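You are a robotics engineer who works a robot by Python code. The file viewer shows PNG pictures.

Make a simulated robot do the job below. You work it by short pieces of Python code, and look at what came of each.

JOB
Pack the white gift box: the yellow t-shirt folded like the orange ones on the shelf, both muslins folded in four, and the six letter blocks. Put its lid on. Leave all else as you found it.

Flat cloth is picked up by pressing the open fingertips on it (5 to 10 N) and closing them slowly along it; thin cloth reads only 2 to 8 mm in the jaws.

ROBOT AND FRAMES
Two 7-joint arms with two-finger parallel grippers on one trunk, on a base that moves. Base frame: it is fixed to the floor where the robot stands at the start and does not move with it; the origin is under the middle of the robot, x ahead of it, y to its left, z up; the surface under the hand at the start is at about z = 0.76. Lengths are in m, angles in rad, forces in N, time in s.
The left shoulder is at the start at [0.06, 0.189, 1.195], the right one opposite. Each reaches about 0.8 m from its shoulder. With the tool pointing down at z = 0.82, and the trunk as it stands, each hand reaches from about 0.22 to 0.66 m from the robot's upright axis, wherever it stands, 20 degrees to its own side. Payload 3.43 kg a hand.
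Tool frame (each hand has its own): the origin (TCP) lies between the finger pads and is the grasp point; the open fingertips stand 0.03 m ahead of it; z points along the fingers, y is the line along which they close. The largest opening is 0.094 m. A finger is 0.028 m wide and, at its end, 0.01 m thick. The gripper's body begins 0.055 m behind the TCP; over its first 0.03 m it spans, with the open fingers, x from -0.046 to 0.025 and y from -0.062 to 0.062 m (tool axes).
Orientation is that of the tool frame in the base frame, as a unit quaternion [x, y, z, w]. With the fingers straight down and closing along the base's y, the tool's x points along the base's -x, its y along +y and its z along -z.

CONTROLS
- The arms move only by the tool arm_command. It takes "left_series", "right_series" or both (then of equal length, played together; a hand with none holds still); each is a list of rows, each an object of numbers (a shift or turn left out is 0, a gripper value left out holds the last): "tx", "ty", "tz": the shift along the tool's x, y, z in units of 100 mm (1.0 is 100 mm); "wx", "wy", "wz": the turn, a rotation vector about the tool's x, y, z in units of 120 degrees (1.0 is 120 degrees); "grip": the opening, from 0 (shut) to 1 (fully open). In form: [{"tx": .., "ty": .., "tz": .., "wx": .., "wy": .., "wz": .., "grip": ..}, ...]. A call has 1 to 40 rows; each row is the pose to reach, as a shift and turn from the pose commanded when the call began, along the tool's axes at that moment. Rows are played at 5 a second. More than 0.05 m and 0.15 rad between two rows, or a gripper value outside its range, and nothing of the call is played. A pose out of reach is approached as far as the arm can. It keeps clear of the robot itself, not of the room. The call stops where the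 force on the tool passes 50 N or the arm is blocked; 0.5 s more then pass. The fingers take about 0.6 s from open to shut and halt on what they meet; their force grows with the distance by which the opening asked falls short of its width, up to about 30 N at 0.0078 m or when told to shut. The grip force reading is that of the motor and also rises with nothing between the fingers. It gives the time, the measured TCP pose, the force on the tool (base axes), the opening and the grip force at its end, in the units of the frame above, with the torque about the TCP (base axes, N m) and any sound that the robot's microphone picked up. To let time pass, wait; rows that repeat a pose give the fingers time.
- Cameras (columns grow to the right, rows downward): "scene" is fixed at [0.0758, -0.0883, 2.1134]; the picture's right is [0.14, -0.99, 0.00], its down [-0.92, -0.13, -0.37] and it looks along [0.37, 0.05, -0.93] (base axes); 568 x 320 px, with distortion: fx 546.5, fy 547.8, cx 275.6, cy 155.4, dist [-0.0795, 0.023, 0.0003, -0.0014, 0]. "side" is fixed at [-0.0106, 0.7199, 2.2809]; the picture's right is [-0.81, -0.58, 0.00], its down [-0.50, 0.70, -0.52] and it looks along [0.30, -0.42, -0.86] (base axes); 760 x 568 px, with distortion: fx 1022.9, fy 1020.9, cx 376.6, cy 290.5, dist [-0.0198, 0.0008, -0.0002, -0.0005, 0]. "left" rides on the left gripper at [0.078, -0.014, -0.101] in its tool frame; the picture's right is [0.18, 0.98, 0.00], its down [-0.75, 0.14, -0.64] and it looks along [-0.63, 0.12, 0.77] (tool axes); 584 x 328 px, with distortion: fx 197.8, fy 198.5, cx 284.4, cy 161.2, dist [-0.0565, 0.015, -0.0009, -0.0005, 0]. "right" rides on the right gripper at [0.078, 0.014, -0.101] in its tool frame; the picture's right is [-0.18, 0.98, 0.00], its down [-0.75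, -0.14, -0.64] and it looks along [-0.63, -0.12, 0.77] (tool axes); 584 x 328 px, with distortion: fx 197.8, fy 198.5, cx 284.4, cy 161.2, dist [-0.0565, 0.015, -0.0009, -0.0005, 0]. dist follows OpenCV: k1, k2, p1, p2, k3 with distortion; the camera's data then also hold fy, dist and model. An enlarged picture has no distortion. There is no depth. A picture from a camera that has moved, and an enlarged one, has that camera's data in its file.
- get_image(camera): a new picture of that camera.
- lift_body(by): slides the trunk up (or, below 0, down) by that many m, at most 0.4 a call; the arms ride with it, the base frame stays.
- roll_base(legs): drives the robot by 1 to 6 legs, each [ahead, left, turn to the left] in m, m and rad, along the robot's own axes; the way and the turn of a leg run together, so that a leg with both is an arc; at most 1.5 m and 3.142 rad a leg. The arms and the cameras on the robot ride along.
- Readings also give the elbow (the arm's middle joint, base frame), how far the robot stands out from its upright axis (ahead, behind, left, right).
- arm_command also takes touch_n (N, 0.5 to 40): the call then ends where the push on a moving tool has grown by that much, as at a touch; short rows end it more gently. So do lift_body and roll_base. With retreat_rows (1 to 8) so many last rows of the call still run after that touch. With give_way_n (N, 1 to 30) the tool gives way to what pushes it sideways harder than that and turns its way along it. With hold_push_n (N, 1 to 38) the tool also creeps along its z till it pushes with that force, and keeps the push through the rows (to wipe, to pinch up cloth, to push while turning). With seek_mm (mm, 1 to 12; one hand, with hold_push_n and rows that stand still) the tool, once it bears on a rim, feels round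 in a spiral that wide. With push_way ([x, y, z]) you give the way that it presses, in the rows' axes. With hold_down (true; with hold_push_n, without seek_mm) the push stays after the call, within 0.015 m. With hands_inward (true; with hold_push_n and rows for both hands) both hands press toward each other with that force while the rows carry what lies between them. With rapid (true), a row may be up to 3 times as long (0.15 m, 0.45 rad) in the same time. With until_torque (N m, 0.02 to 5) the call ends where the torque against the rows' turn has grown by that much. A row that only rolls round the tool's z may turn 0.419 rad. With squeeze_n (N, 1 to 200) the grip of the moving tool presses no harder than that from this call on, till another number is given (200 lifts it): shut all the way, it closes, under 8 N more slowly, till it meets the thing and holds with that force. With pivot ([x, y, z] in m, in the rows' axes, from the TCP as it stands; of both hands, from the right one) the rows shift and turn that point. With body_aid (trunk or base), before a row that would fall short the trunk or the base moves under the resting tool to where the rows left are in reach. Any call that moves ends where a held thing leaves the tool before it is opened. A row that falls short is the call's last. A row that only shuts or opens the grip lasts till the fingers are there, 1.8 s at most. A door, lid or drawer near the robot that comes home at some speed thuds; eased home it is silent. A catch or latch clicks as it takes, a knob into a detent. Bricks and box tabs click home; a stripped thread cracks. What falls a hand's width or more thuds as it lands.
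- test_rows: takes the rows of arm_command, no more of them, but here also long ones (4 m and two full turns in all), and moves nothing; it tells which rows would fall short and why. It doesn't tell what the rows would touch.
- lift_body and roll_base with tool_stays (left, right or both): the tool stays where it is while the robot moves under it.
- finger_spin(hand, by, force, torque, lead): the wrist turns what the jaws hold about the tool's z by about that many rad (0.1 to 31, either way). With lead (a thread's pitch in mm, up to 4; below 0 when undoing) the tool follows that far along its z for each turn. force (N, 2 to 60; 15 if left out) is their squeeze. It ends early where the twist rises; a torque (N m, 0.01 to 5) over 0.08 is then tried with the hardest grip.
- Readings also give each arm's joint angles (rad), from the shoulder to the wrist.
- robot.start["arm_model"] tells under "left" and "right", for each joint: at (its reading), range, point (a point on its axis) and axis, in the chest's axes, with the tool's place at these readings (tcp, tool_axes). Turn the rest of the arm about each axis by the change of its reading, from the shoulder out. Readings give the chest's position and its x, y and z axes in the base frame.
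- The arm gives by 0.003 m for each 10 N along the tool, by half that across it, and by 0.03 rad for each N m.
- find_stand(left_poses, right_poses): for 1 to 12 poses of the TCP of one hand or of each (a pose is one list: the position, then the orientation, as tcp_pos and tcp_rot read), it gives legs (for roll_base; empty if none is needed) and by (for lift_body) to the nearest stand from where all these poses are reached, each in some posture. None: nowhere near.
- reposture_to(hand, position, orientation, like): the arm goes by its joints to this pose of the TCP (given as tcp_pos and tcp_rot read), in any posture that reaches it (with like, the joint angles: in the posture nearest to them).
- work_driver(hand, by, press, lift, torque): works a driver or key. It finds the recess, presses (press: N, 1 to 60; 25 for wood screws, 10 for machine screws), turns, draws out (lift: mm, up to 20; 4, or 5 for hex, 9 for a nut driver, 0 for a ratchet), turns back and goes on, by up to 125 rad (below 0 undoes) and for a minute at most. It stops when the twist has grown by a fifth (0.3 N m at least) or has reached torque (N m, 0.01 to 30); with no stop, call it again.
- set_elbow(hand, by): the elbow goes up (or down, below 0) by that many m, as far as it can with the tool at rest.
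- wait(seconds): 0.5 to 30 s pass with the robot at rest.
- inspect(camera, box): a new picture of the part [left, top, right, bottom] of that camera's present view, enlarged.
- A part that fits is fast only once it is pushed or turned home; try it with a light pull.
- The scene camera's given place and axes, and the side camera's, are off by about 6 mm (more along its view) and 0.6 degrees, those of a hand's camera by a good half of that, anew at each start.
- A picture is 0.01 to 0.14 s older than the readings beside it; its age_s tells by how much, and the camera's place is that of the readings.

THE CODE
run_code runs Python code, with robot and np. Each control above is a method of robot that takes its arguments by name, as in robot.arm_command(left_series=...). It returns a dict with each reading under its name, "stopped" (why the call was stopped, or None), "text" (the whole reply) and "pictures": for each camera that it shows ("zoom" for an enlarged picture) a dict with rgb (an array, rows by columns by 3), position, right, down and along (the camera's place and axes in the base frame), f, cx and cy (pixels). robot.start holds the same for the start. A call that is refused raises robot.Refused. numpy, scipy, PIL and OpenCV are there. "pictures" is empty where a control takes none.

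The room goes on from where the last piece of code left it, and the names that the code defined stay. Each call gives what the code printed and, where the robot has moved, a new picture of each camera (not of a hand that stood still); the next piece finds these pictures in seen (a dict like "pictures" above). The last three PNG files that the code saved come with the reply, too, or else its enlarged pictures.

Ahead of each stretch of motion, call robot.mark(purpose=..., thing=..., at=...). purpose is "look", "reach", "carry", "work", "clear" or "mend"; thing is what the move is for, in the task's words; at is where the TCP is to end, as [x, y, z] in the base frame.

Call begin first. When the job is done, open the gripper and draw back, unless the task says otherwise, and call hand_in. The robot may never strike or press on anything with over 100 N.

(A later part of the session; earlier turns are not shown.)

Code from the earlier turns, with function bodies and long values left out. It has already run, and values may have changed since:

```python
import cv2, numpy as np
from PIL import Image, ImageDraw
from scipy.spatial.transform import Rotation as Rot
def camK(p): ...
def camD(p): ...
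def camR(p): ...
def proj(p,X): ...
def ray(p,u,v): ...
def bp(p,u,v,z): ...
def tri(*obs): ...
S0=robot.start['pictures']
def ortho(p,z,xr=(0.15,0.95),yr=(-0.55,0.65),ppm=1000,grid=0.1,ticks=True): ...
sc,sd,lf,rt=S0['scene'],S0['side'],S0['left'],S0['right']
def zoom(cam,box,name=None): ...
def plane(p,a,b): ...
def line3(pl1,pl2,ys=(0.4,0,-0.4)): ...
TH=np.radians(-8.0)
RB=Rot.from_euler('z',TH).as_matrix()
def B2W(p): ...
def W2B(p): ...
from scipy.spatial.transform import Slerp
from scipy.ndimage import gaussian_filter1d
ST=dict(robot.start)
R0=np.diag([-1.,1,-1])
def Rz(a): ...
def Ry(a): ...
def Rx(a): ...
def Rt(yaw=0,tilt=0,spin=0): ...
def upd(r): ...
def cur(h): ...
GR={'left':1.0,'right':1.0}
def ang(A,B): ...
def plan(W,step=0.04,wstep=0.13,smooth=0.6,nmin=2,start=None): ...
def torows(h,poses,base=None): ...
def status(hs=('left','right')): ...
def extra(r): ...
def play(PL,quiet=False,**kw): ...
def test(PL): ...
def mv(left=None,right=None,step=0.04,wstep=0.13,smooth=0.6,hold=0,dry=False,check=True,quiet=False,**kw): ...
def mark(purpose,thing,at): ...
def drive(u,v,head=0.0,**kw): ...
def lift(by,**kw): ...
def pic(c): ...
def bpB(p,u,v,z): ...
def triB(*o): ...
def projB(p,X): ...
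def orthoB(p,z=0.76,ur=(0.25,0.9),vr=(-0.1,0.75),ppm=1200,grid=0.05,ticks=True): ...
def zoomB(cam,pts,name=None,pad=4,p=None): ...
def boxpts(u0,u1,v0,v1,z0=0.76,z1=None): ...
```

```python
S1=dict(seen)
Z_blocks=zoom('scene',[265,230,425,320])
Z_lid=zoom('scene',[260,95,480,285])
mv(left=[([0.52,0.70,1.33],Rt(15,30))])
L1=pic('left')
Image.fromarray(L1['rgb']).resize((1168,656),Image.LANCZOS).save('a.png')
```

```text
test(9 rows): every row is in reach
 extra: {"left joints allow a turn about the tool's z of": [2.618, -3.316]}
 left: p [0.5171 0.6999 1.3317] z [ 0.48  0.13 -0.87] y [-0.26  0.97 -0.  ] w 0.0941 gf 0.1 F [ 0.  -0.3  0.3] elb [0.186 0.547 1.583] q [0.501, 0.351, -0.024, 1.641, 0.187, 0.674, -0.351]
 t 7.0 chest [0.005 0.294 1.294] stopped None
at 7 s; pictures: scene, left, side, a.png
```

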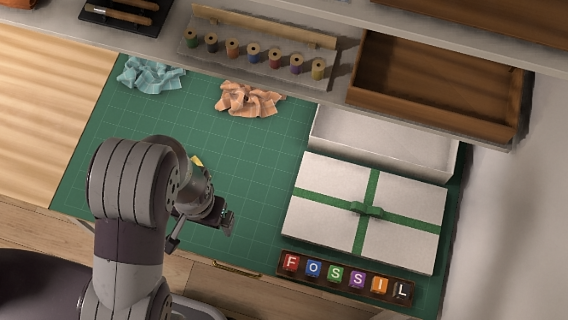

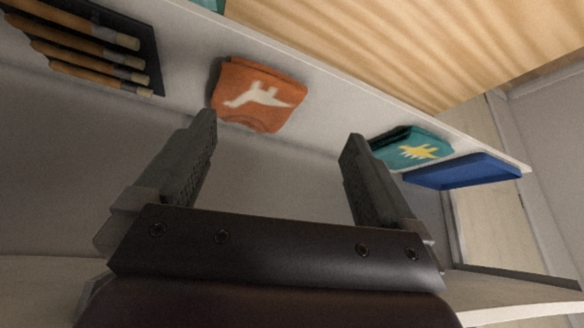

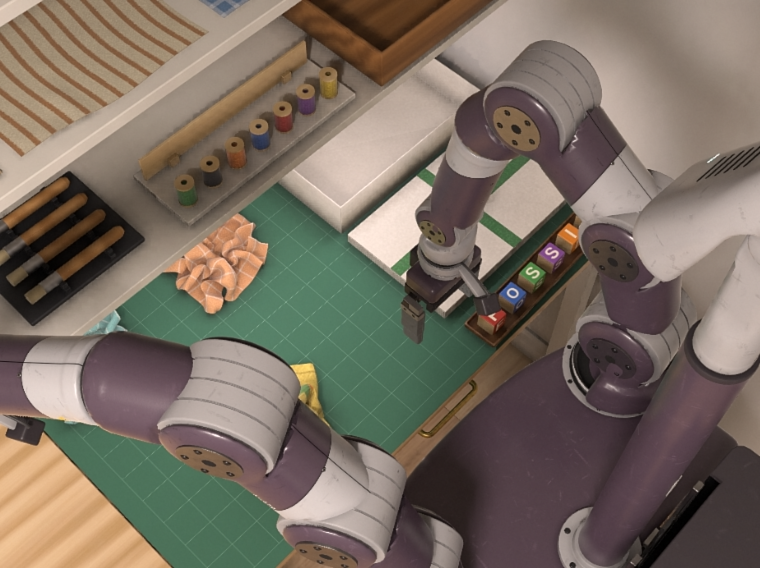

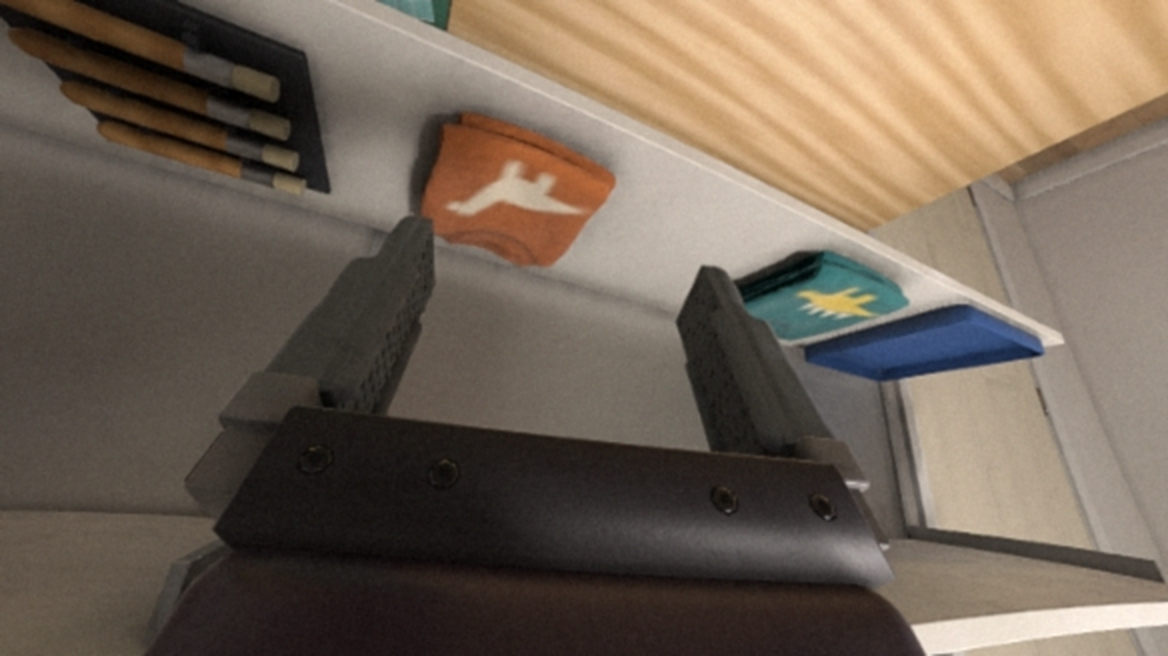

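```python
zo=zoom('left',[195,45,320,145]);Image.fromarray(zo['rgb'][::-1,::-1]).resize((zo['rgb'].shape[1]*2,zo['rgb'].shape[0]*2),Image.LANCZOS).save('a.png')
zt=zoom('left',[355,115,470,180]);Image.fromarray(zt['rgb'][::-1,::-1]).resize((zt['rgb'].shape[1]*2,zt['rgb'].shape[0]*2),Image.LANCZOS).save('b.png')
orthoB(zo,1.145,(0.58,0.92),(0.58,0.92),2500,0.02).save('c.png')
```

```text
at 7 s; pictures: a.png, b.png, c.png
```

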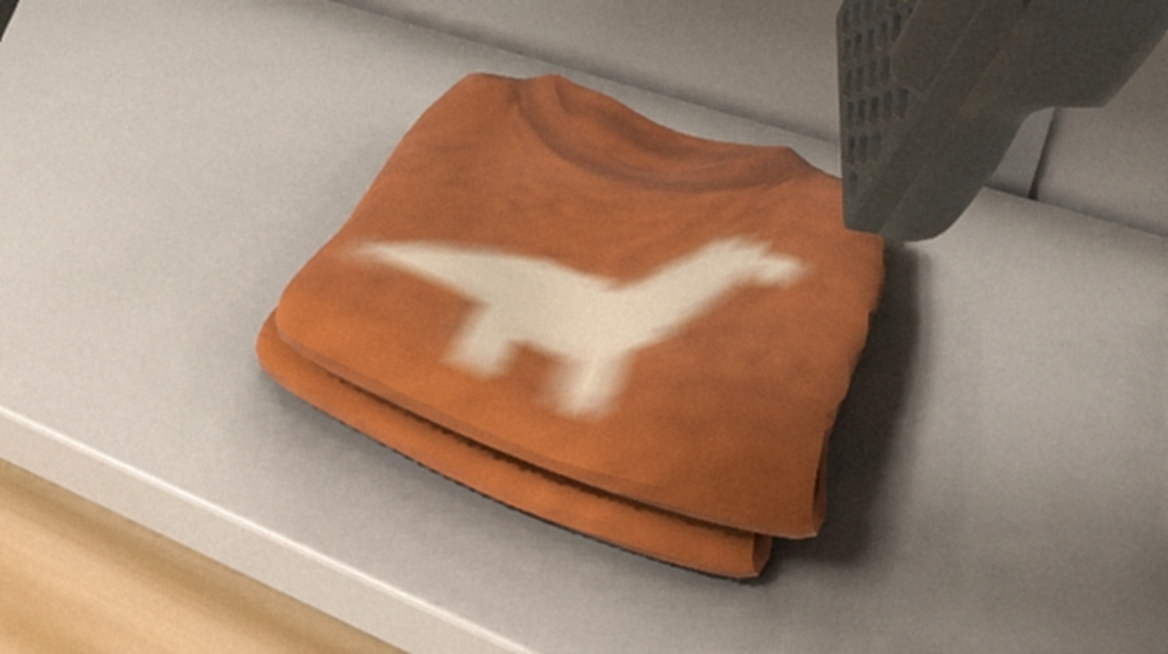

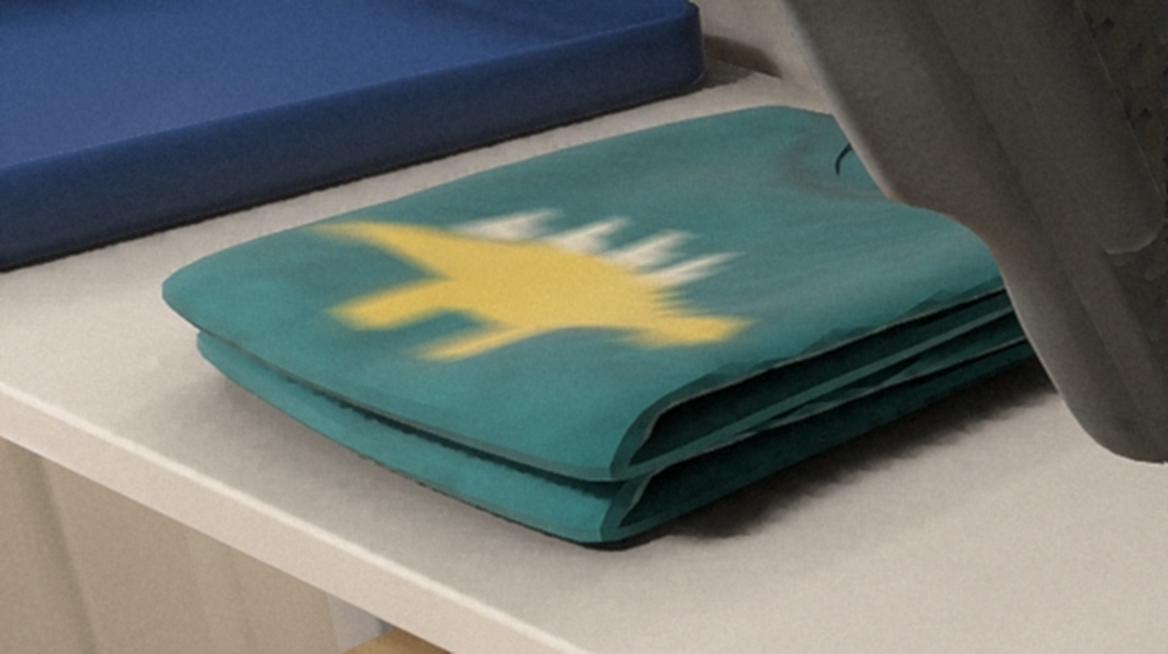

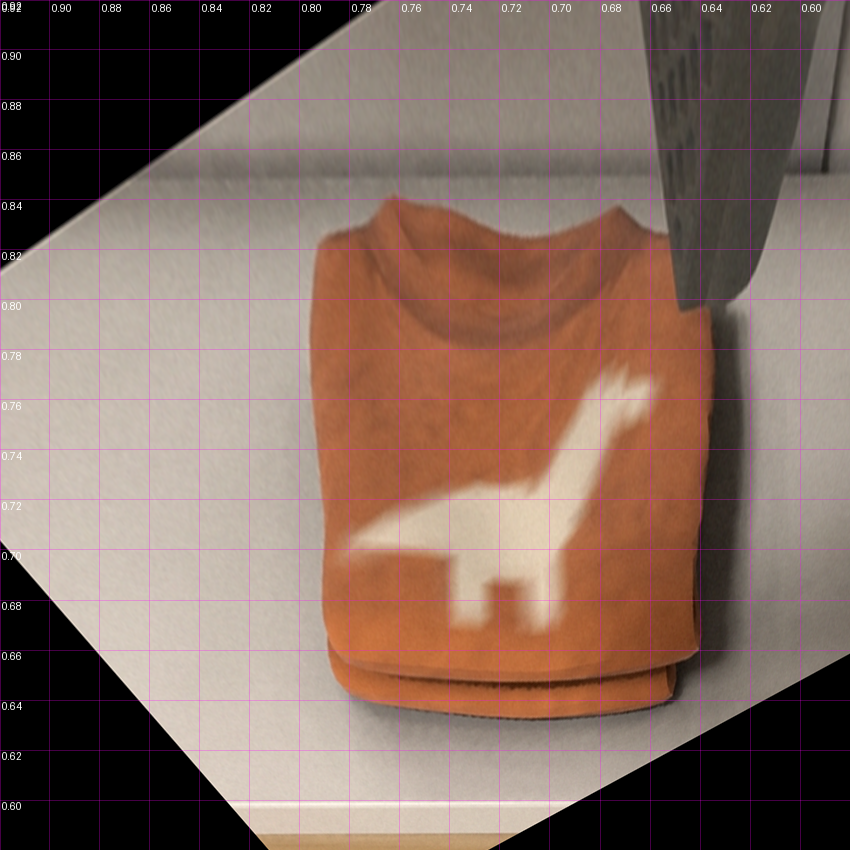

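```python
zs=zoom('scene',[0,0,60,34],'a.png')
z2=zoom('left',[200,50,260,115]);Image.fromarray(z2['rgb'][::-1,::-1]).resize((z2['rgb'].shape[1]*2,z2['rgb'].shape[0]*2),Image.LANCZOS).save('b.png')
orthoB(zt,1.15,(0.58,0.92),(0.95,1.45),2000,0.02).save('c.png')
print(W2B(L1['position']))
```

```text
[0.40759738 0.65651576 1.3805    ]
at 7 s; pictures: a.png, b.png, c.png
```

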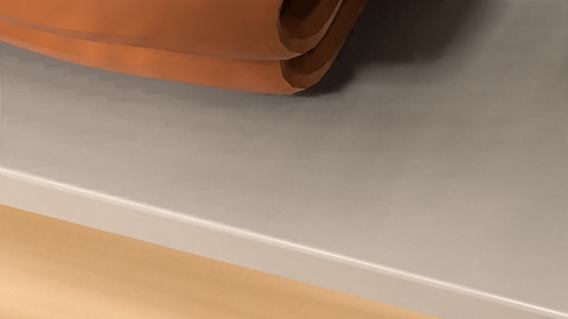

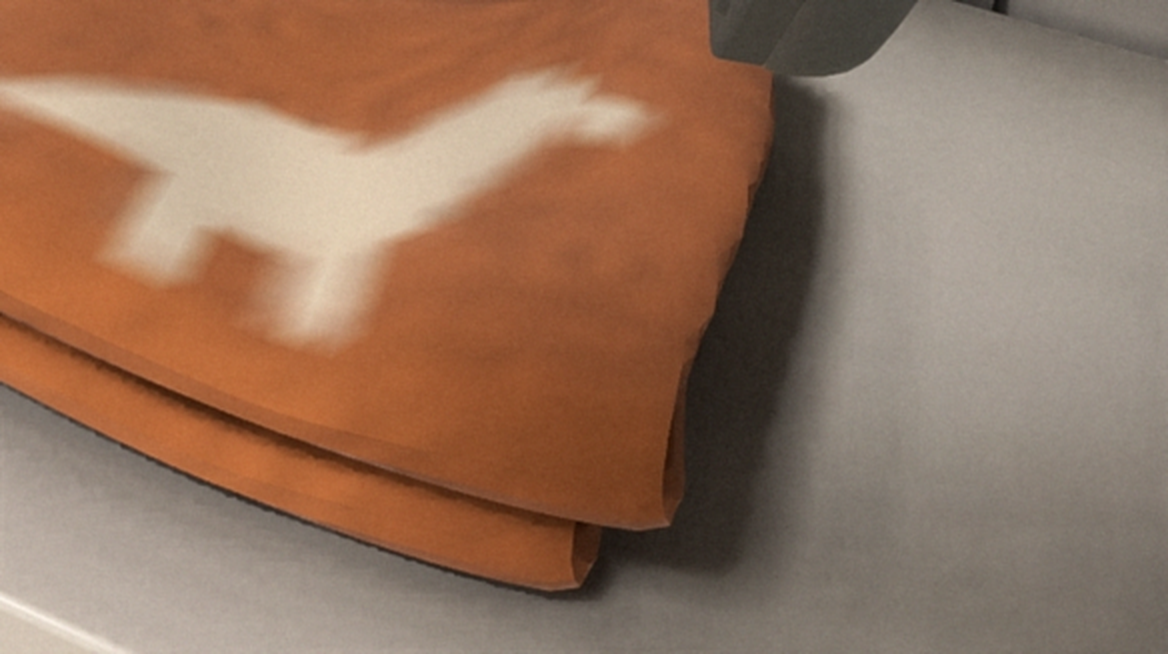

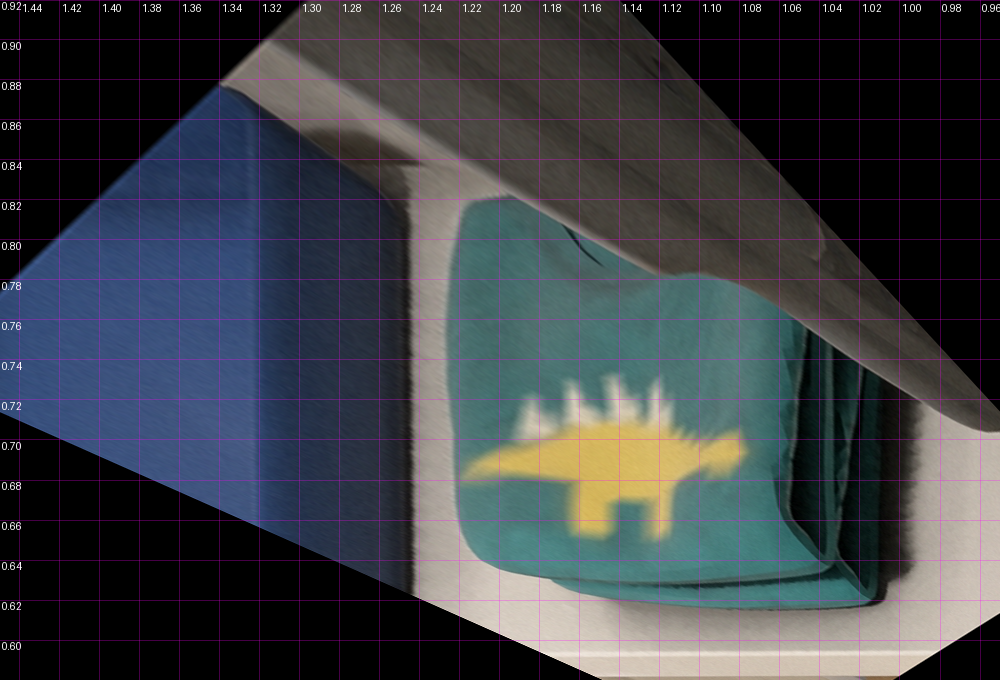

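```python
H,W=z2['rgb'].shape[:2]
f2=lambda x,y:(z2,W-1-x/2,H-1-y/2)
print('top shirt lower corner',triB(f2(668,527),(zs,298,56)))
print('low shirt lower corner',triB(f2(580,588),(zs,299,91)))
H,W=zo['rgb'].shape[:2]
for zz in(1.14,1.15,1.16):
    print(zz,[bpB(zo,W-1-x/2,H-1-y/2,zz).round(3)[:2] for x,y in[(470,75),(885,240),(290,290),(825,430),(555,76),(788,148)]])
zr=zoom('right',[325,55,445,150]);Image.fromarray(zr['rgb'][::-1,::-1]).resize((zr['rgb'].shape[1]*2,zr['rgb'].shape[0]*2),Image.LANCZOS).save('a.png')
orthoB(S0['side'],0.765,(0.33,0.63),(0.18,0.48),3000,0.02).save('b.png')
orthoB(S0['left'],0.765,(0.33,0.63),(0.18,0.48),3000,0.02).save('c.png')
```

```text
top shirt lower corner (array([0.6472, 0.6394, 1.1514]), [0.0042, 0.0042])
low shirt lower corner (array([0.6492, 0.6491, 1.1318]), [0.0042, 0.0042])
1.14 [array([0.83 , 0.795]), array([0.803, 0.635]), array([0.679, 0.792]), array([0.703, 0.642]), array([0.849, 0.765]), array([0.845, 0.673])]
1.15 [array([0.812, 0.789]), array([0.787, 0.636]), array([0.668, 0.786]), array([0.69 , 0.643]), array([0.83 , 0.761]), array([0.827, 0.672])]
1.16 [array([0.795, 0.783]), array([0.771, 0.637]), array([0.657, 0.781]), array([0.678, 0.643]), array([0.812, 0.756]), array([0.809, 0.671])]
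at 7 s; pictures: a.png, b.png, c.png
```

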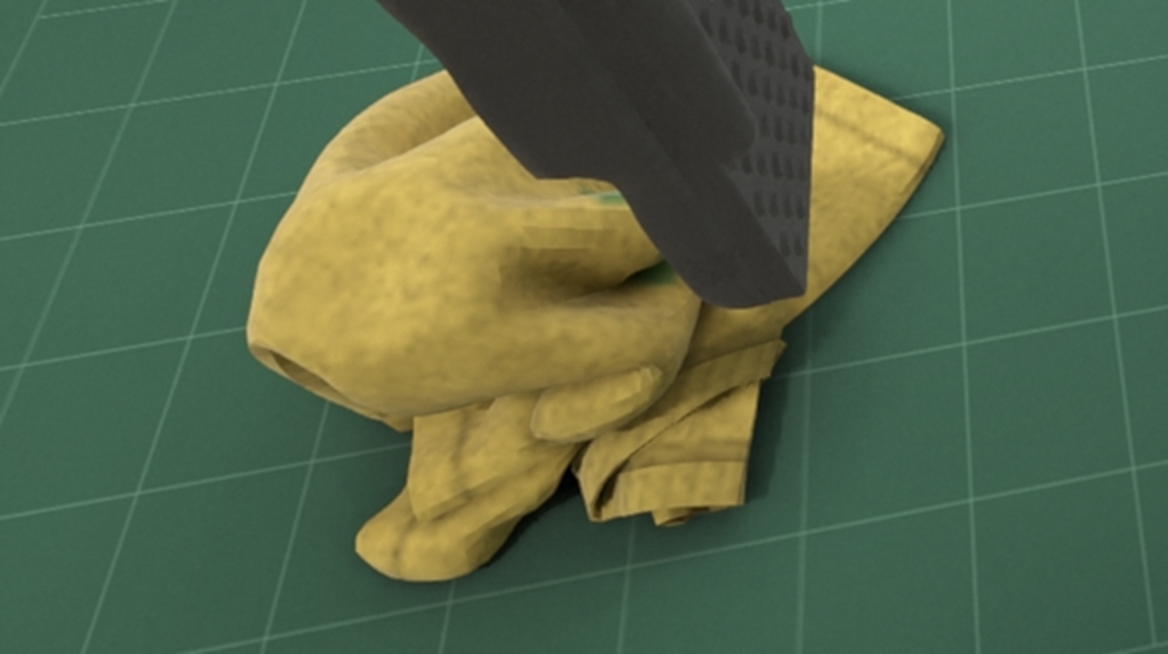

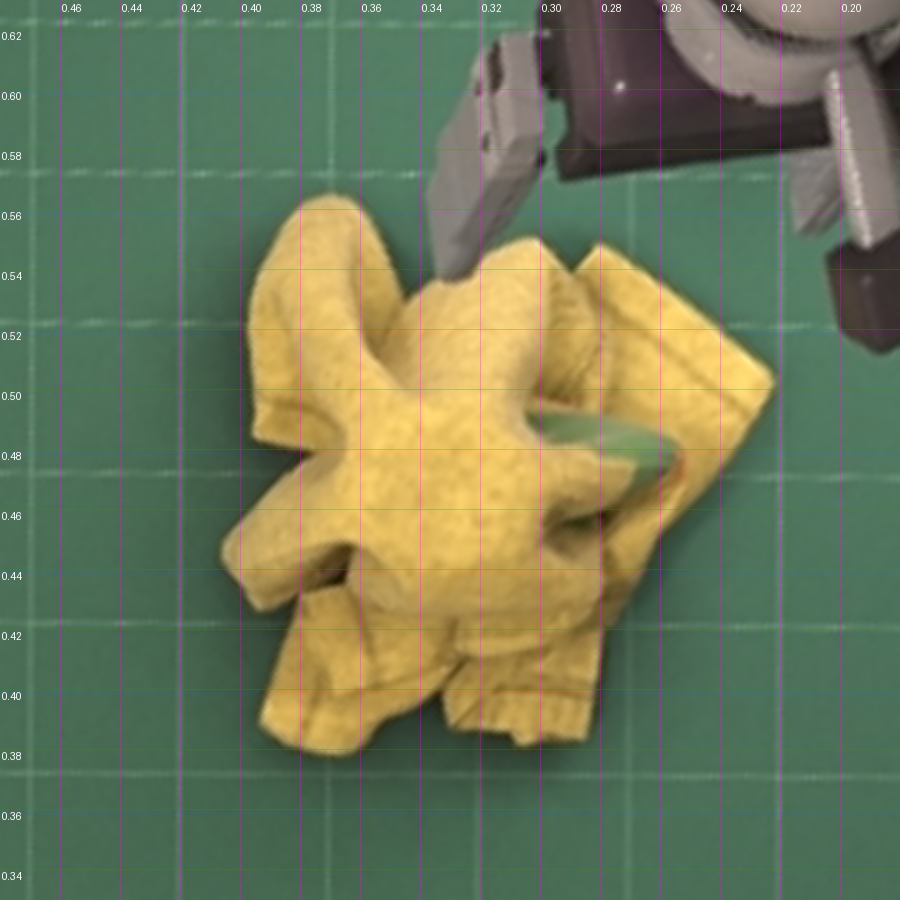

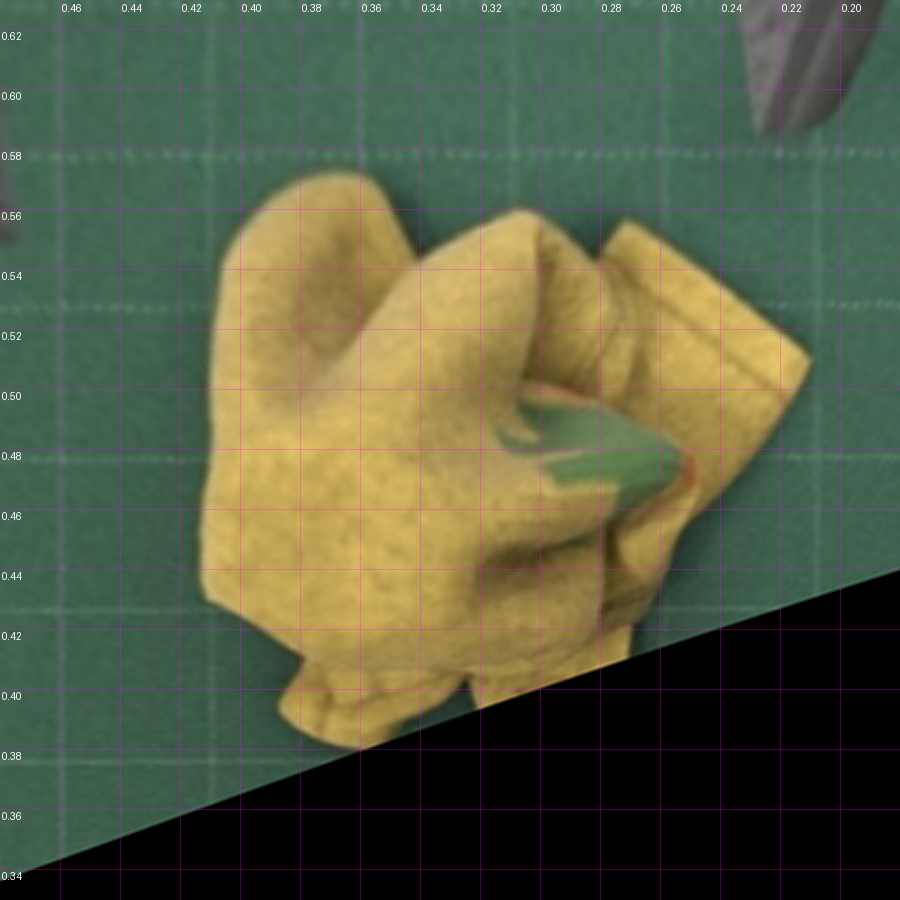

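```python
from scipy.optimize import least_squares
from scipy.ndimage import gaussian_filter, binary_erosion, binary_closing, binary_opening
def ridgepts(p,sig=1.2,maxn=2500):
    im=p['rgb'].astype(float);g=gaussian_filter(im,(2,2,0))
    m=(g[...,1]>g[...,0]*1.25)&(g[...,1]>g[...,2]*1.08)
    m=binary_erosion(binary_opening(m,iterations=2),iterations=4)
    I=np.log(im.mean(2)+5)
    Ixx=gaussian_filter(I,sig,order=(0,2));Iyy=gaussian_filter(I,sig,order=(2,0));Ixy=gaussian_filter(I,sig,order=(1,1))
    Ix=gaussian_filter(I,sig,order=(0,1));Iy=gaussian_filter(I,sig,order=(1,0))
    l=(Ixx+Iyy)/2-np.sqrt(((Ixx-Iyy)/2)**2+Ixy**2)
    th=0.5*np.arctan2(2*Ixy,Ixx-Iyy)+np.pi/2;nx,ny=np.cos(th),np.sin(th)
    t=-(Ix*nx+Iy*ny)/np.minimum(l,-1e-9)
    ok=m&(np.abs(t)<0.55)&(-l>np.percentile(-l[m],88))
    y,x=np.nonzero(ok);pts=np.stack([x+(t*nx)[ok],y+(t*ny)[ok]],1);dirs=np.stack([-ny[ok],nx[ok]],1)
    if len(pts)>maxn:
        i=np.random.RandomState(0).choice(len(pts),maxn,replace=False);pts=pts[i];dirs=dirs[i]
    return pts,dirs
def raysB(p,pts):
    xy=cv2.undistortPointsIter(pts.reshape(-1,1,2).astype(float),camK(p),camD(p),None,None,(3,50,1e-9))[:,0]
    return W2B(p['position']),np.c_[xy,np.ones(len(xy))]@camR(p)@RB
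def hit(o,D,z): return o+D*((z-o[2])/D[:,2])[:,None]
def griddata(p,z=0.765):
    pts,dirs=ridgepts(p);o,D=raysB(p,pts);_,D2=raysB(p,pts+dirs)
    X=hit(o,D,z);d=hit(o,D2,z)-X;d/=np.linalg.norm(d,axis=1)[:,None]
    ax=np.where(np.abs(d[:,1])>0.95,0,np.where(np.abs(d[:,0])>0.95,1,-1))
    k=(ax>=0)&(X[:,0]>0.31)&(X[:,0]<0.85)&(X[:,1]>0.0)&(X[:,1]<0.585)
    return o,D[k],ax[k],X[k]
views=[('scene',S0['scene']),('scene',S1['scene']),('side',S0['side']),('side',S1['side']),('left',S0['left']),('left',S1['left']),('right',S0['right']),('right',S1['right'])]
GD=[griddata(p) for _,p in views]
for (n,_),(o,D,ax,X) in zip(views,GD):
    s=n+' %d'%len(D)
    for a in(0,1):
        c=np.exp(2j*np.pi*X[ax==a,a]/0.05).mean();s+='  off %.4f (%.2f)'%(np.angle(c)/2/np.pi*0.05%0.05,abs(c))
    print(s)
```

```text
scene 1566  off 0.0170 (0.98)  off 0.0140 (0.99)
scene 1536  off 0.0167 (0.98)  off 0.0134 (0.97)
side 2389  off 0.0217 (0.99)  off 0.0197 (0.99)
side 2408  off 0.0213 (0.99)  off 0.0200 (0.99)
left 2288  off 0.0284 (0.97)  off 0.0085 (0.95)
left 1772  off 0.0278 (0.98)  off 0.0055 (0.92)
right 1051  off 0.0252 (0.98)  off 0.0164 (0.98)
right 2012  off 0.0263 (0.99)  off 0.0159 (0.97)
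at 7 s; pictures: none, as the robot has not moved
```

```python
names=['scene','side','left','right']
def corr(p,dx):
    "dx: 3 shift + 3 turn in camera axes"
    q=dict(p);C=camR(p).T
    q['position']=np.array(p['position'])+C@dx[:3]
    C2=C@Rot.from_rotvec(dx[3:]).as_matrix();q['right'],q['down'],q['along']=C2.T
    return q
OFF0={'scene':(0.017,0.014),'side':(0.0215,0.02),'left':(0.028,0.007),'right':(0.026,0.016)}
IDX=[]
for (n,_),(o,D,ax,X) in zip(views,GD):
    off=np.array(OFF0[n])[ax];c=X[np.arange(len(X)),ax];IDX.append(np.round((c-off)/0.05))
def res(x):
    g=x[:4];out=[]
    for vi,((n,p),(o,D,ax,X),ii) in enumerate(zip(views,GD,IDX)):
        dx=x[4+6*names.index(n):][:6].copy()
        if n in('left','right'): dx=dx+x[28+6*(vi-4):][:6]
        C=RB.T@camR(p).T
        o2=o+C@dx[:3];D2=D@(C@Rot.from_rotvec(dx[3:]).as_matrix()@C.T).T
        Y=hit(o2,D2,g[3])[:,:2]-[0.5,0.3]
        Y=Y@np.array([[np.cos(g[2]),-np.sin(g[2])],[np.sin(g[2]),np.cos(g[2])]])+[0.5,0.3]
        r=Y[np.arange(len(Y)),ax]-g[:2][ax]-ii*0.05
        out.append(np.tanh(r/0.0015)*0.0015/0.003)
    sg=np.r_[[.006,.006,.012,.0105,.0105,.0105]*2,[.0035,.0035,.005,.006,.006,.006]*2,[.002,.002,.002,.004,.004,.004]*4]
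    out.append(x[4:]/sg)
    return np.concatenate(out)
x0=np.zeros(52);x0[:4]=[0.024,0.014,0,0.765]
# start from per-camera offsets
for n in names:
    p=S0[n];C=RB.T@camR(p).T
    x0[4+6*names.index(n):][:3]=C.T@np.array([0.024-OFF0[n][0],0.014-OFF0[n][1],0])
sol=least_squares(res,x0,x_scale=0.01)
x=sol.x;print(x[:4].round(4),np.degrees(x[2]));print(x[4:].reshape(-1,6).round(4));print(np.median(np.abs(sol.fun))*0.003)
CAL={n:x[4+6*i:][:6].copy() for i,n in enumerate(names)}
ZT=float(x[3]);GRID=x[:4].copy()
def pic(c): return corr(robot.get_image(camera=c)['pictures'][c],CAL[c])
def zoom(cam,box,name=None):
    z=corr(robot.inspect(camera=cam,box=list(box))['pictures']['zoom'],CAL[cam])
    if name: Image.fromarray(z['rgb']).save(name)
    return z
C0={n:corr(S0[n],CAL[n]) for n in names};C1={n:corr(S1[n],CAL[n]) for n in names}
print('sleeve corner',triB((C0['scene'],211.5,176.5),(C0['side'],313.5,364),(C0['left'],211,62)))
def hstack(ims,name):
    W=sum(i.width for i in ims);H=max(i.height for i in ims);o=Image.new('RGB',(W,H));x=0
    for i in ims:o.paste(i,(x,0));x+=i.width
    o.save(name)
zrc=corr(zr,CAL['right'])
hstack([orthoB(q,ZT+0.005,(0.35,0.59),(0.19,0.43),2200,0.02) for q in(C0['side'],C0['scene'],zrc)],'a.png')
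```

```text
[0.0245 0.0114 0.     0.7645] 0.0006067732514643231
[[-0.0007  0.0004 -0.0115  0.0048  0.0044 -0.0024]
 [-0.0014 -0.0033  0.0017  0.0027  0.0025 -0.0055]
 [ 0.0027 -0.0027  0.0017 -0.0004  0.0001  0.0028]
 [-0.0019  0.0021  0.0008  0.0072 -0.0039 -0.0008]
 [ 0.0007 -0.      0.0003  0.0017 -0.0011  0.0004]
 [ 0.0002 -0.0009 -0.0001 -0.0018  0.0012  0.0008]
 [-0.0006  0.0007 -0.0002  0.0026 -0.001  -0.0003]
 [ 0.      0.      0.0004  0.0006 -0.0008 -0.0001]]
0.0002363654935814527
sleeve corner (array([0.5045, 0.2139, 0.7659]), [0.0004, 0.0018, 0.0015])
at 7 s; pictures: a.png
```

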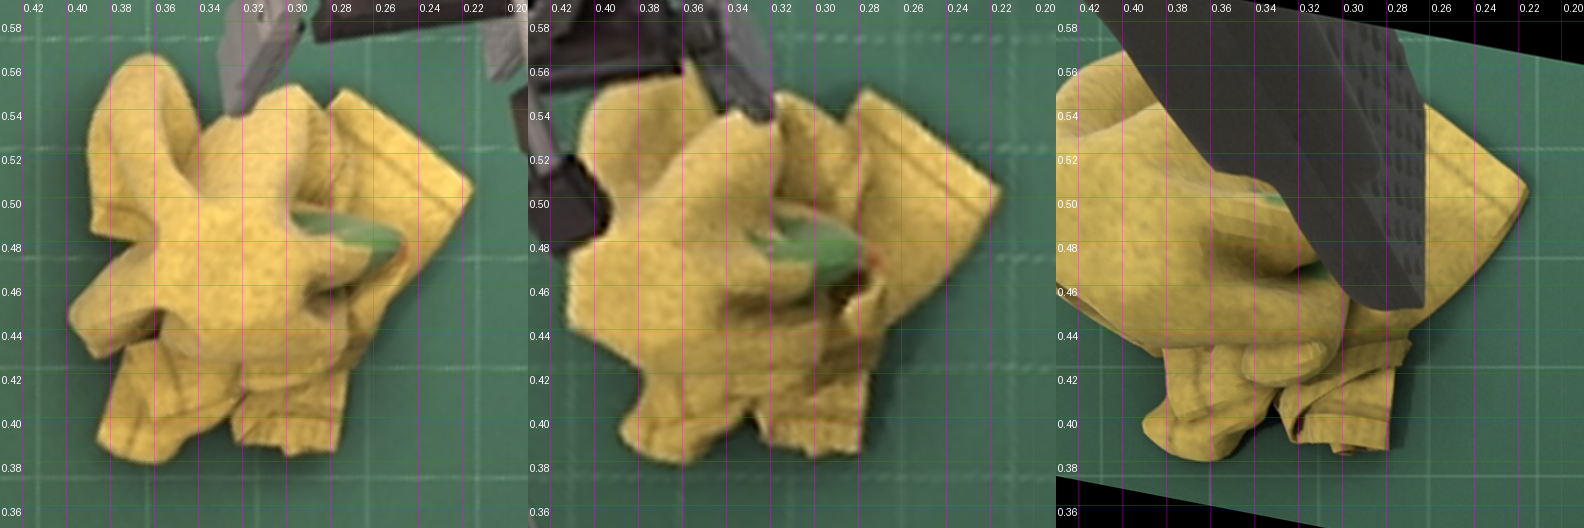

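```python
mark('reach','yellow t-shirt sleeves',[0.491,0.238,0.80])
mv(left=[([0.46,0.56,1.10],Rt(0,10,-35)),([0.41,0.43,0.92],Rt(0,0,-90))],
   right=[([0.41,0.16,1.0],Rt(0,0,70)),([0.491,0.225,0.89],Rt(0,0,141.5))])
def rot180(z,name,s=2):
    im=Image.fromarray(z['rgb'][::-1,::-1]);im=im.resize((im.width*s,im.height*s),Image.LANCZOS);im.save(name)
zl=zoomB('left',boxpts(0.36,0.52,0.28,0.41,0.765,0.80));rot180(zl,'a.png')
zr=zoomB('right',boxpts(0.42,0.56,0.2,0.33,0.765,0.80));rot180(zr,'b.png')
```

```text
test(21 rows): every row is in reach
 extra: {"left joints allow a turn about the tool's z of": [1.745, -4.363], "right joints allow a turn about the tool's z of": [5.061, -0.698]}
 left: p [0.4122 0.4316 0.9189] z [ 0.    0.01 -1.  ] y [1. 0. 0.] w 0.0941 gf 0.0 F [0.1 0.  0.1] elb [0.348 0.439 1.391] q [-0.145, 0.904, 0.464, 1.674, -0.07, 0.096, -1.351]
 right: p [0.4893 0.2246 0.8901] z [ 0. -0. -1.] y [-0.62 -0.78  0.  ] w 0.0941 gf 0.1 F [-0.4 -0.3 -0.4] elb [0.357 0.189 1.334] q [-0.283, 1.162, 0.339, 1.253, -0.01, 0.384, -2.178]
 t 12.3 chest [0.006 0.293 1.294] stopped None
at 12 s; pictures: scene, right, left, side, a.png, b.png
```

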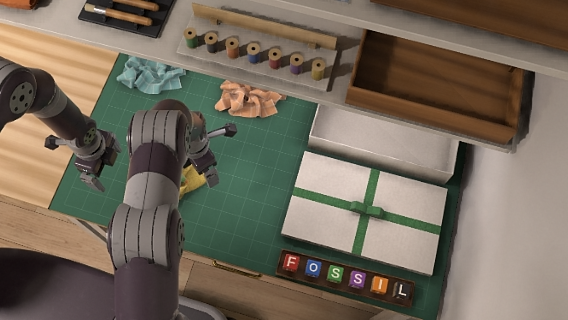

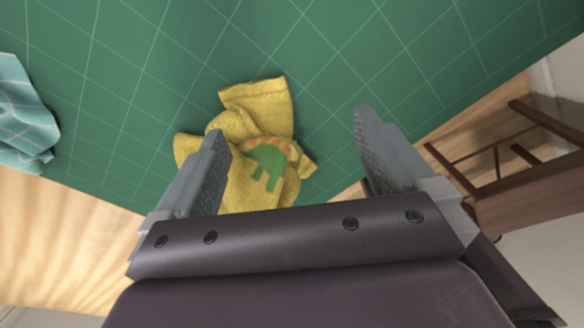

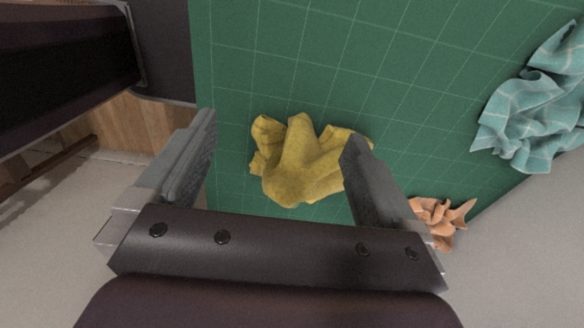

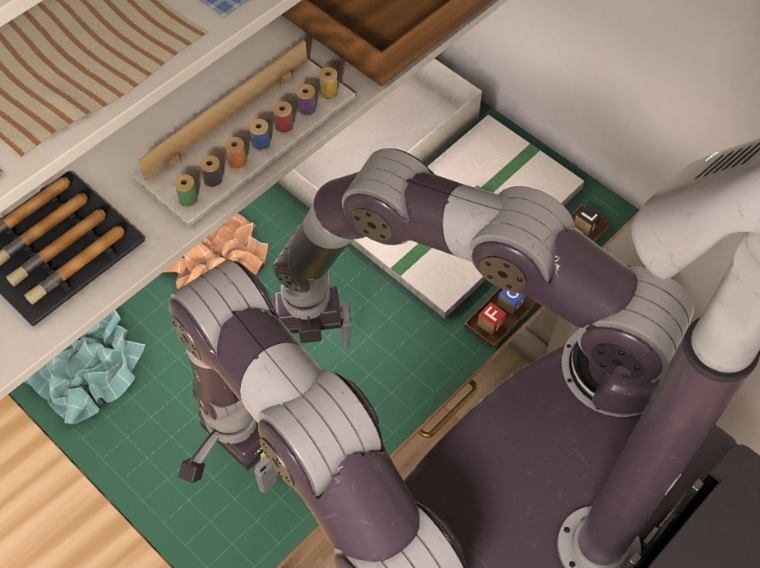

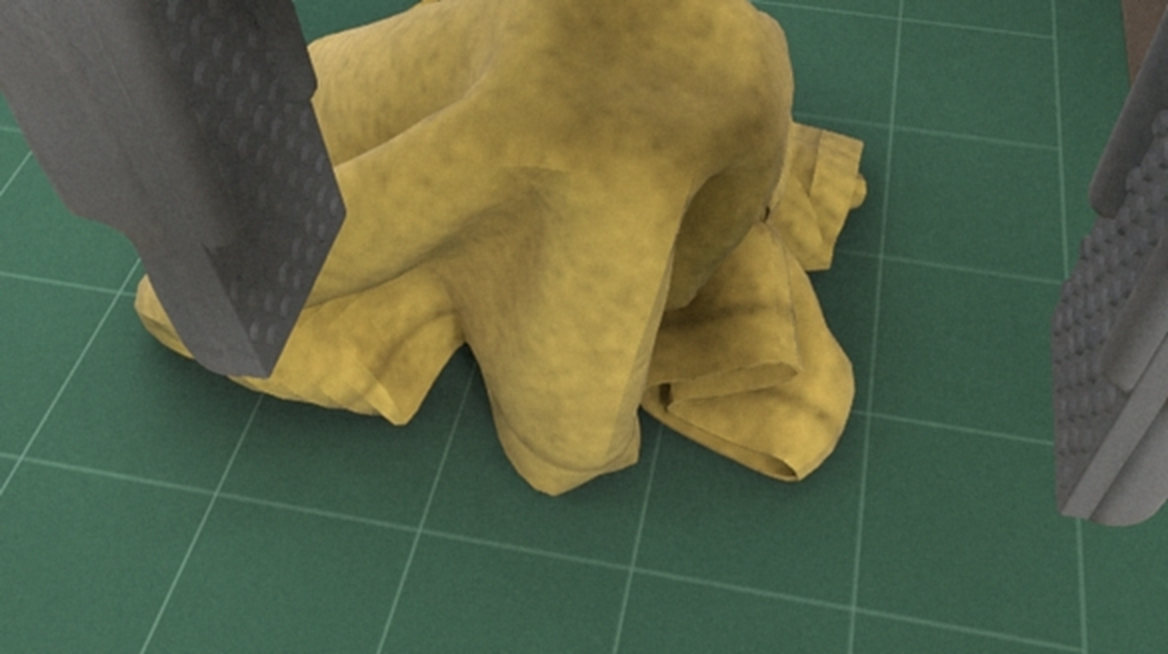

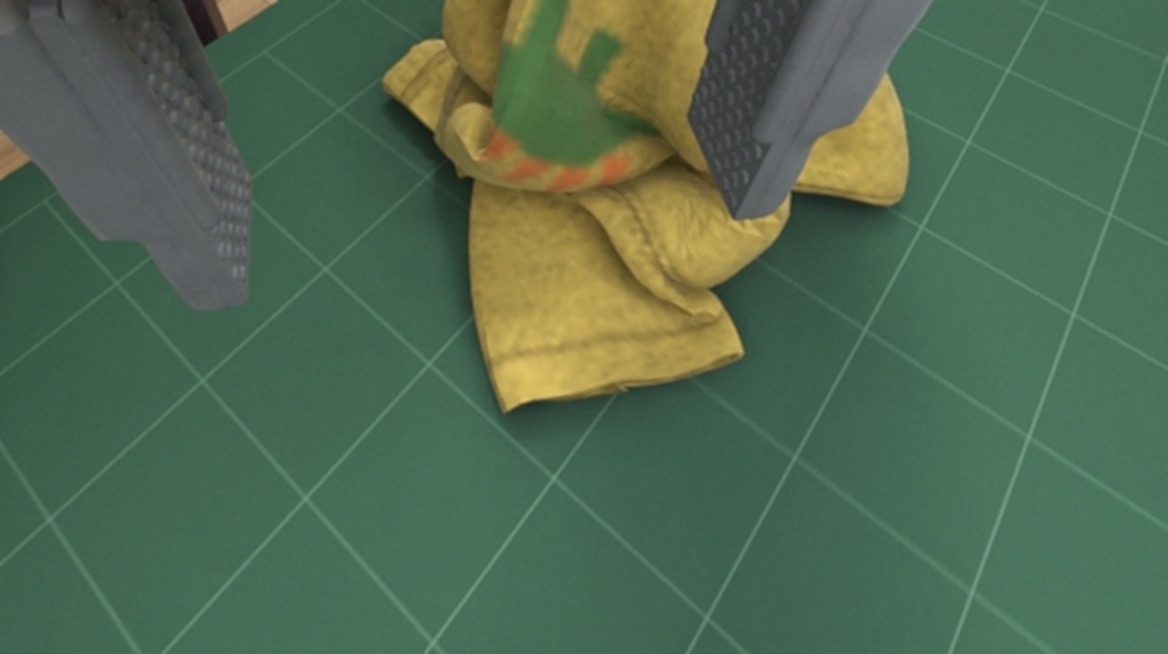

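```python
zl2=zoomB('left',boxpts(0.37,0.45,0.32,0.40,0.765,0.79));rot180(zl2,'a.png')
def fl(z,x,y,s=2):
    H,W=z['rgb'].shape[:2];return (z,W-1-(x-0.5)/s,H-1-(y-0.5)/s)
print('cuff top corner',triB(fl(zl,800,478),fl(zrc,357,545)))
print('cuff under corner',triB(fl(zl,800,370),fl(zrc,413,517)))
print('hem corner',bpB(*fl(zl,400,422),0.77))
print('right cuff top',bpB(*fl(zr,505,412),0.767),bpB(*fl(zr,470,200),0.767),bpB(*fl(zr,742,355),0.767))
hstack([orthoB(q,ZT+0.008,(0.35,0.59),(0.19,0.43),2200,0.02) for q in(zl,zr,zrc)],'b.png')
```

```text
cuff top corner (array([0.392 , 0.3863, 0.7758]), [0.0006, 0.0006])
cuff under corner (array([0.3942, 0.3655, 0.7871]), [0.0008, 0.0008])
hem corner [0.48791771 0.38650768 0.77      ]
right cuff top [0.49998136 0.21730617 0.767     ] [0.44242709 0.26509819 0.767     ] [0.54555768 0.27908668 0.767     ]
at 12 s; pictures: a.png, b.png
```

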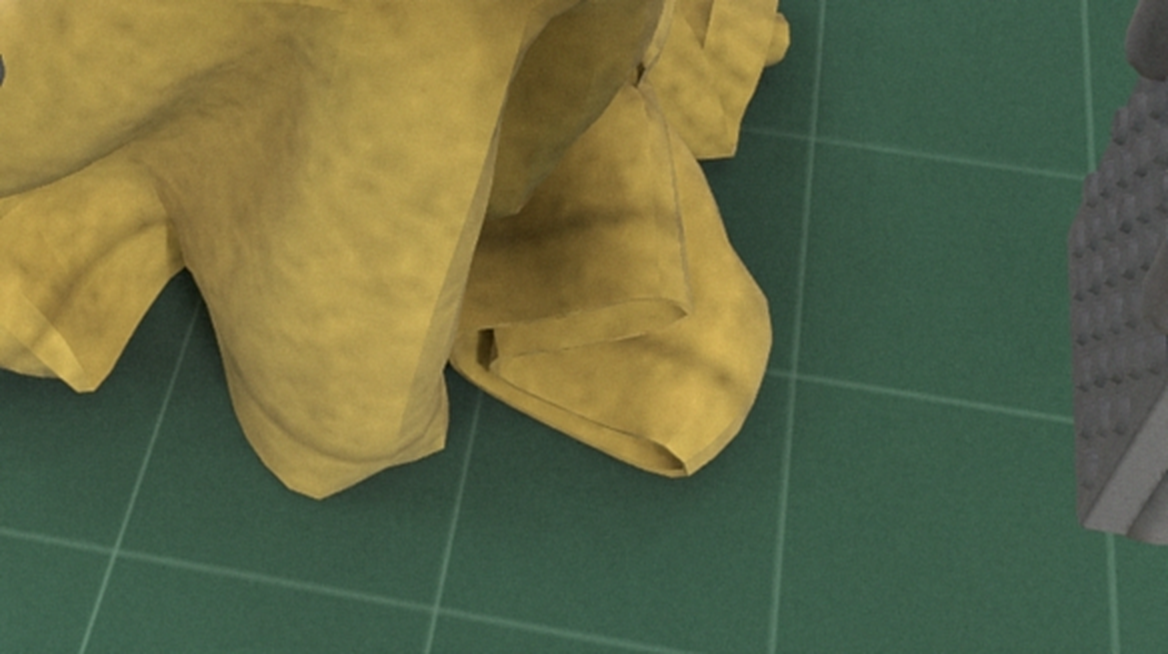

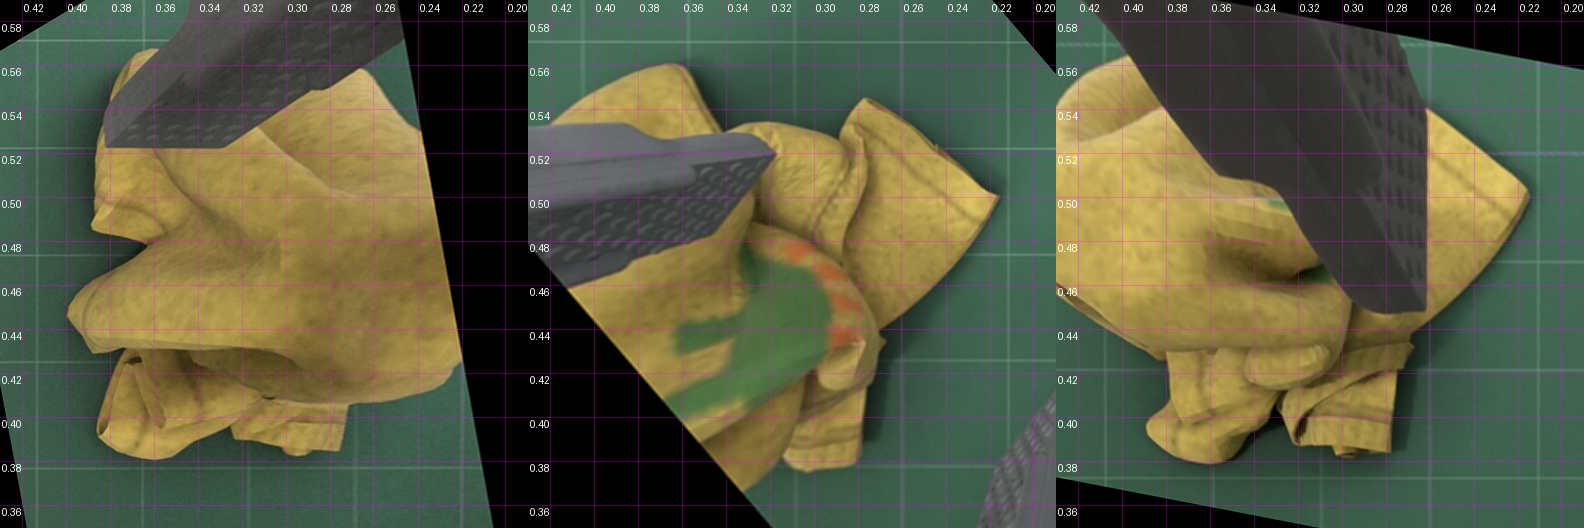

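```python
def G(w): return float(np.clip(w/0.094,0,1))
mv(left=[([0.391,0.380,0.84],Rt(0,0,-90),G(0.05)),([0.390,0.377,0.801],None,None)],
   right=[([0.490,0.239,0.84],Rt(0,0,141.5),G(0.05)),([0.490,0.239,0.801],None,None)],step=0.03)
def still(hs,grips,**kw):
    ser={h+'_series':[{'grip':float(g if np.isscalar(g) else g[i])} for g in grips] for i,h in enumerate(hs)}
    r=upd(robot.arm_command(**ser,**kw));extra(r)
    for i,h in enumerate(hs): GR[h]=ser[h+'_series'][-1]['grip']
    status(hs);return r
r=still(('left','right'),[G(0.05)]*6,hold_push_n=6)
print(r['text'])
```

```text
test(6 rows): every row is in reach
 extra: {"left joints allow a turn about the tool's z of": [4.538, -6.283], "right joints allow a turn about the tool's z of": [5.061, -0.698]}
 left: p [0.3896 0.3759 0.801 ] z [-0. -0. -1.] y [ 1. -0. -0.] w 0.0509 gf 0.0 F [-0.2  0.1  0.3] elb [0.351 0.388 1.277] q [-0.312, 1.281, 0.473, 1.374, -0.028, 0.016, -1.23]
 right: p [0.4906 0.2386 0.8014] z [-0.01 -0.   -1.  ] y [-0.62 -0.78  0.  ] w 0.0506 gf 0.1 F [-0.3 -0.1 -0.2] elb [0.356 0.197 1.242] q [-0.311, 1.497, 0.267, 0.963, 0.002, 0.417, -2.164]
 t 13.9 chest [0.007 0.293 1.294] stopped None
 extra: {'left_mean force': [0.08, -0.13, 1.92], 'right_mean force': [-0.48, -0.13, 2.02], "left joints allow a turn about the tool's z of": [4.538, -6.283], "right joints allow a turn about the tool's z of": [5.061, -0.698]}
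 left: p [0.3901 0.3762 0.7943] z [ 0.  0. -1.] y [ 1. -0.  0.] w 0.0509 gf 0.1 F [-0.3 -0.6  5.6] elb [0.35  0.389 1.27 ] q [-0.309, 1.3, 0.483, 1.339, -0.058, 0.014, -1.203]
 right: p [0.49   0.2387 0.7933] z [-0.  0. -1.] y [-0.62 -0.78 -0.  ] w 0.0504 gf 0.1 F [-1.4 -0.6  4.7] elb [0.354 0.195 1.233] q [-0.309, 1.529, 0.262, 0.935, 0.012, 0.412, -2.176]
 t 15.8 chest [0.005 0.293 1.294] stopped None
time: 15.8
left_tcp_pos: [0.4387, 0.3182, 0.7943]
left_tcp_rot: [0.756, 0.655, 0.001, 0.001]
left_ft_force: [-0.4, -0.5, 5.6]
left_mean force: [0.08, -0.13, 1.92]
left_torque: [-0.12, -0.12, -0.01]
left_gripper_width: 0.0509
left_grasp_force: 0.1
left_joint angles: [-0.309, 1.3, 0.483, 1.339, -0.058, 0.014, -1.203]
left_elbow: [0.4009, 0.336, 1.27]
right_tcp_pos: [0.5185, 0.1682, 0.7933]
right_tcp_rot: [0.919, -0.395, -0.001, -0.002]
right_ft_force: [-1.5, -0.4, 4.7]
right_mean force: [-0.48, -0.13, 2.02]
right_torque: [0.11, -0.09, 0.02]
right_gripper_width: 0.0504
right_grasp_force: 0.1
right_joint angles: [-0.309, 1.529, 0.262, 0.935, 0.012, 0.412, -2.176]
right_elbow: [0.3781, 0.1441, 1.2329]
left joints allow a turn about the tool's z of: [4.538, -6.283]
right joints allow a turn about the tool's z of: [5.061, -0.698]
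trunk travel left (down, up): [-0.867, 0.123]
robot x, y, heading: [0.0438, 0.2866, -0.141]
stands out: [0.56, 0.23, 0.27, 0.27]
chest position: [0.0459, 0.2895, 1.2945]
chest axes: [[0.9897, -0.1431, -0.0013], [0.1431, 0.9897, 0.0001], [0.0013, -0.0003, 1.0]]
at 16 s; pictures: scene, right, left, side
```

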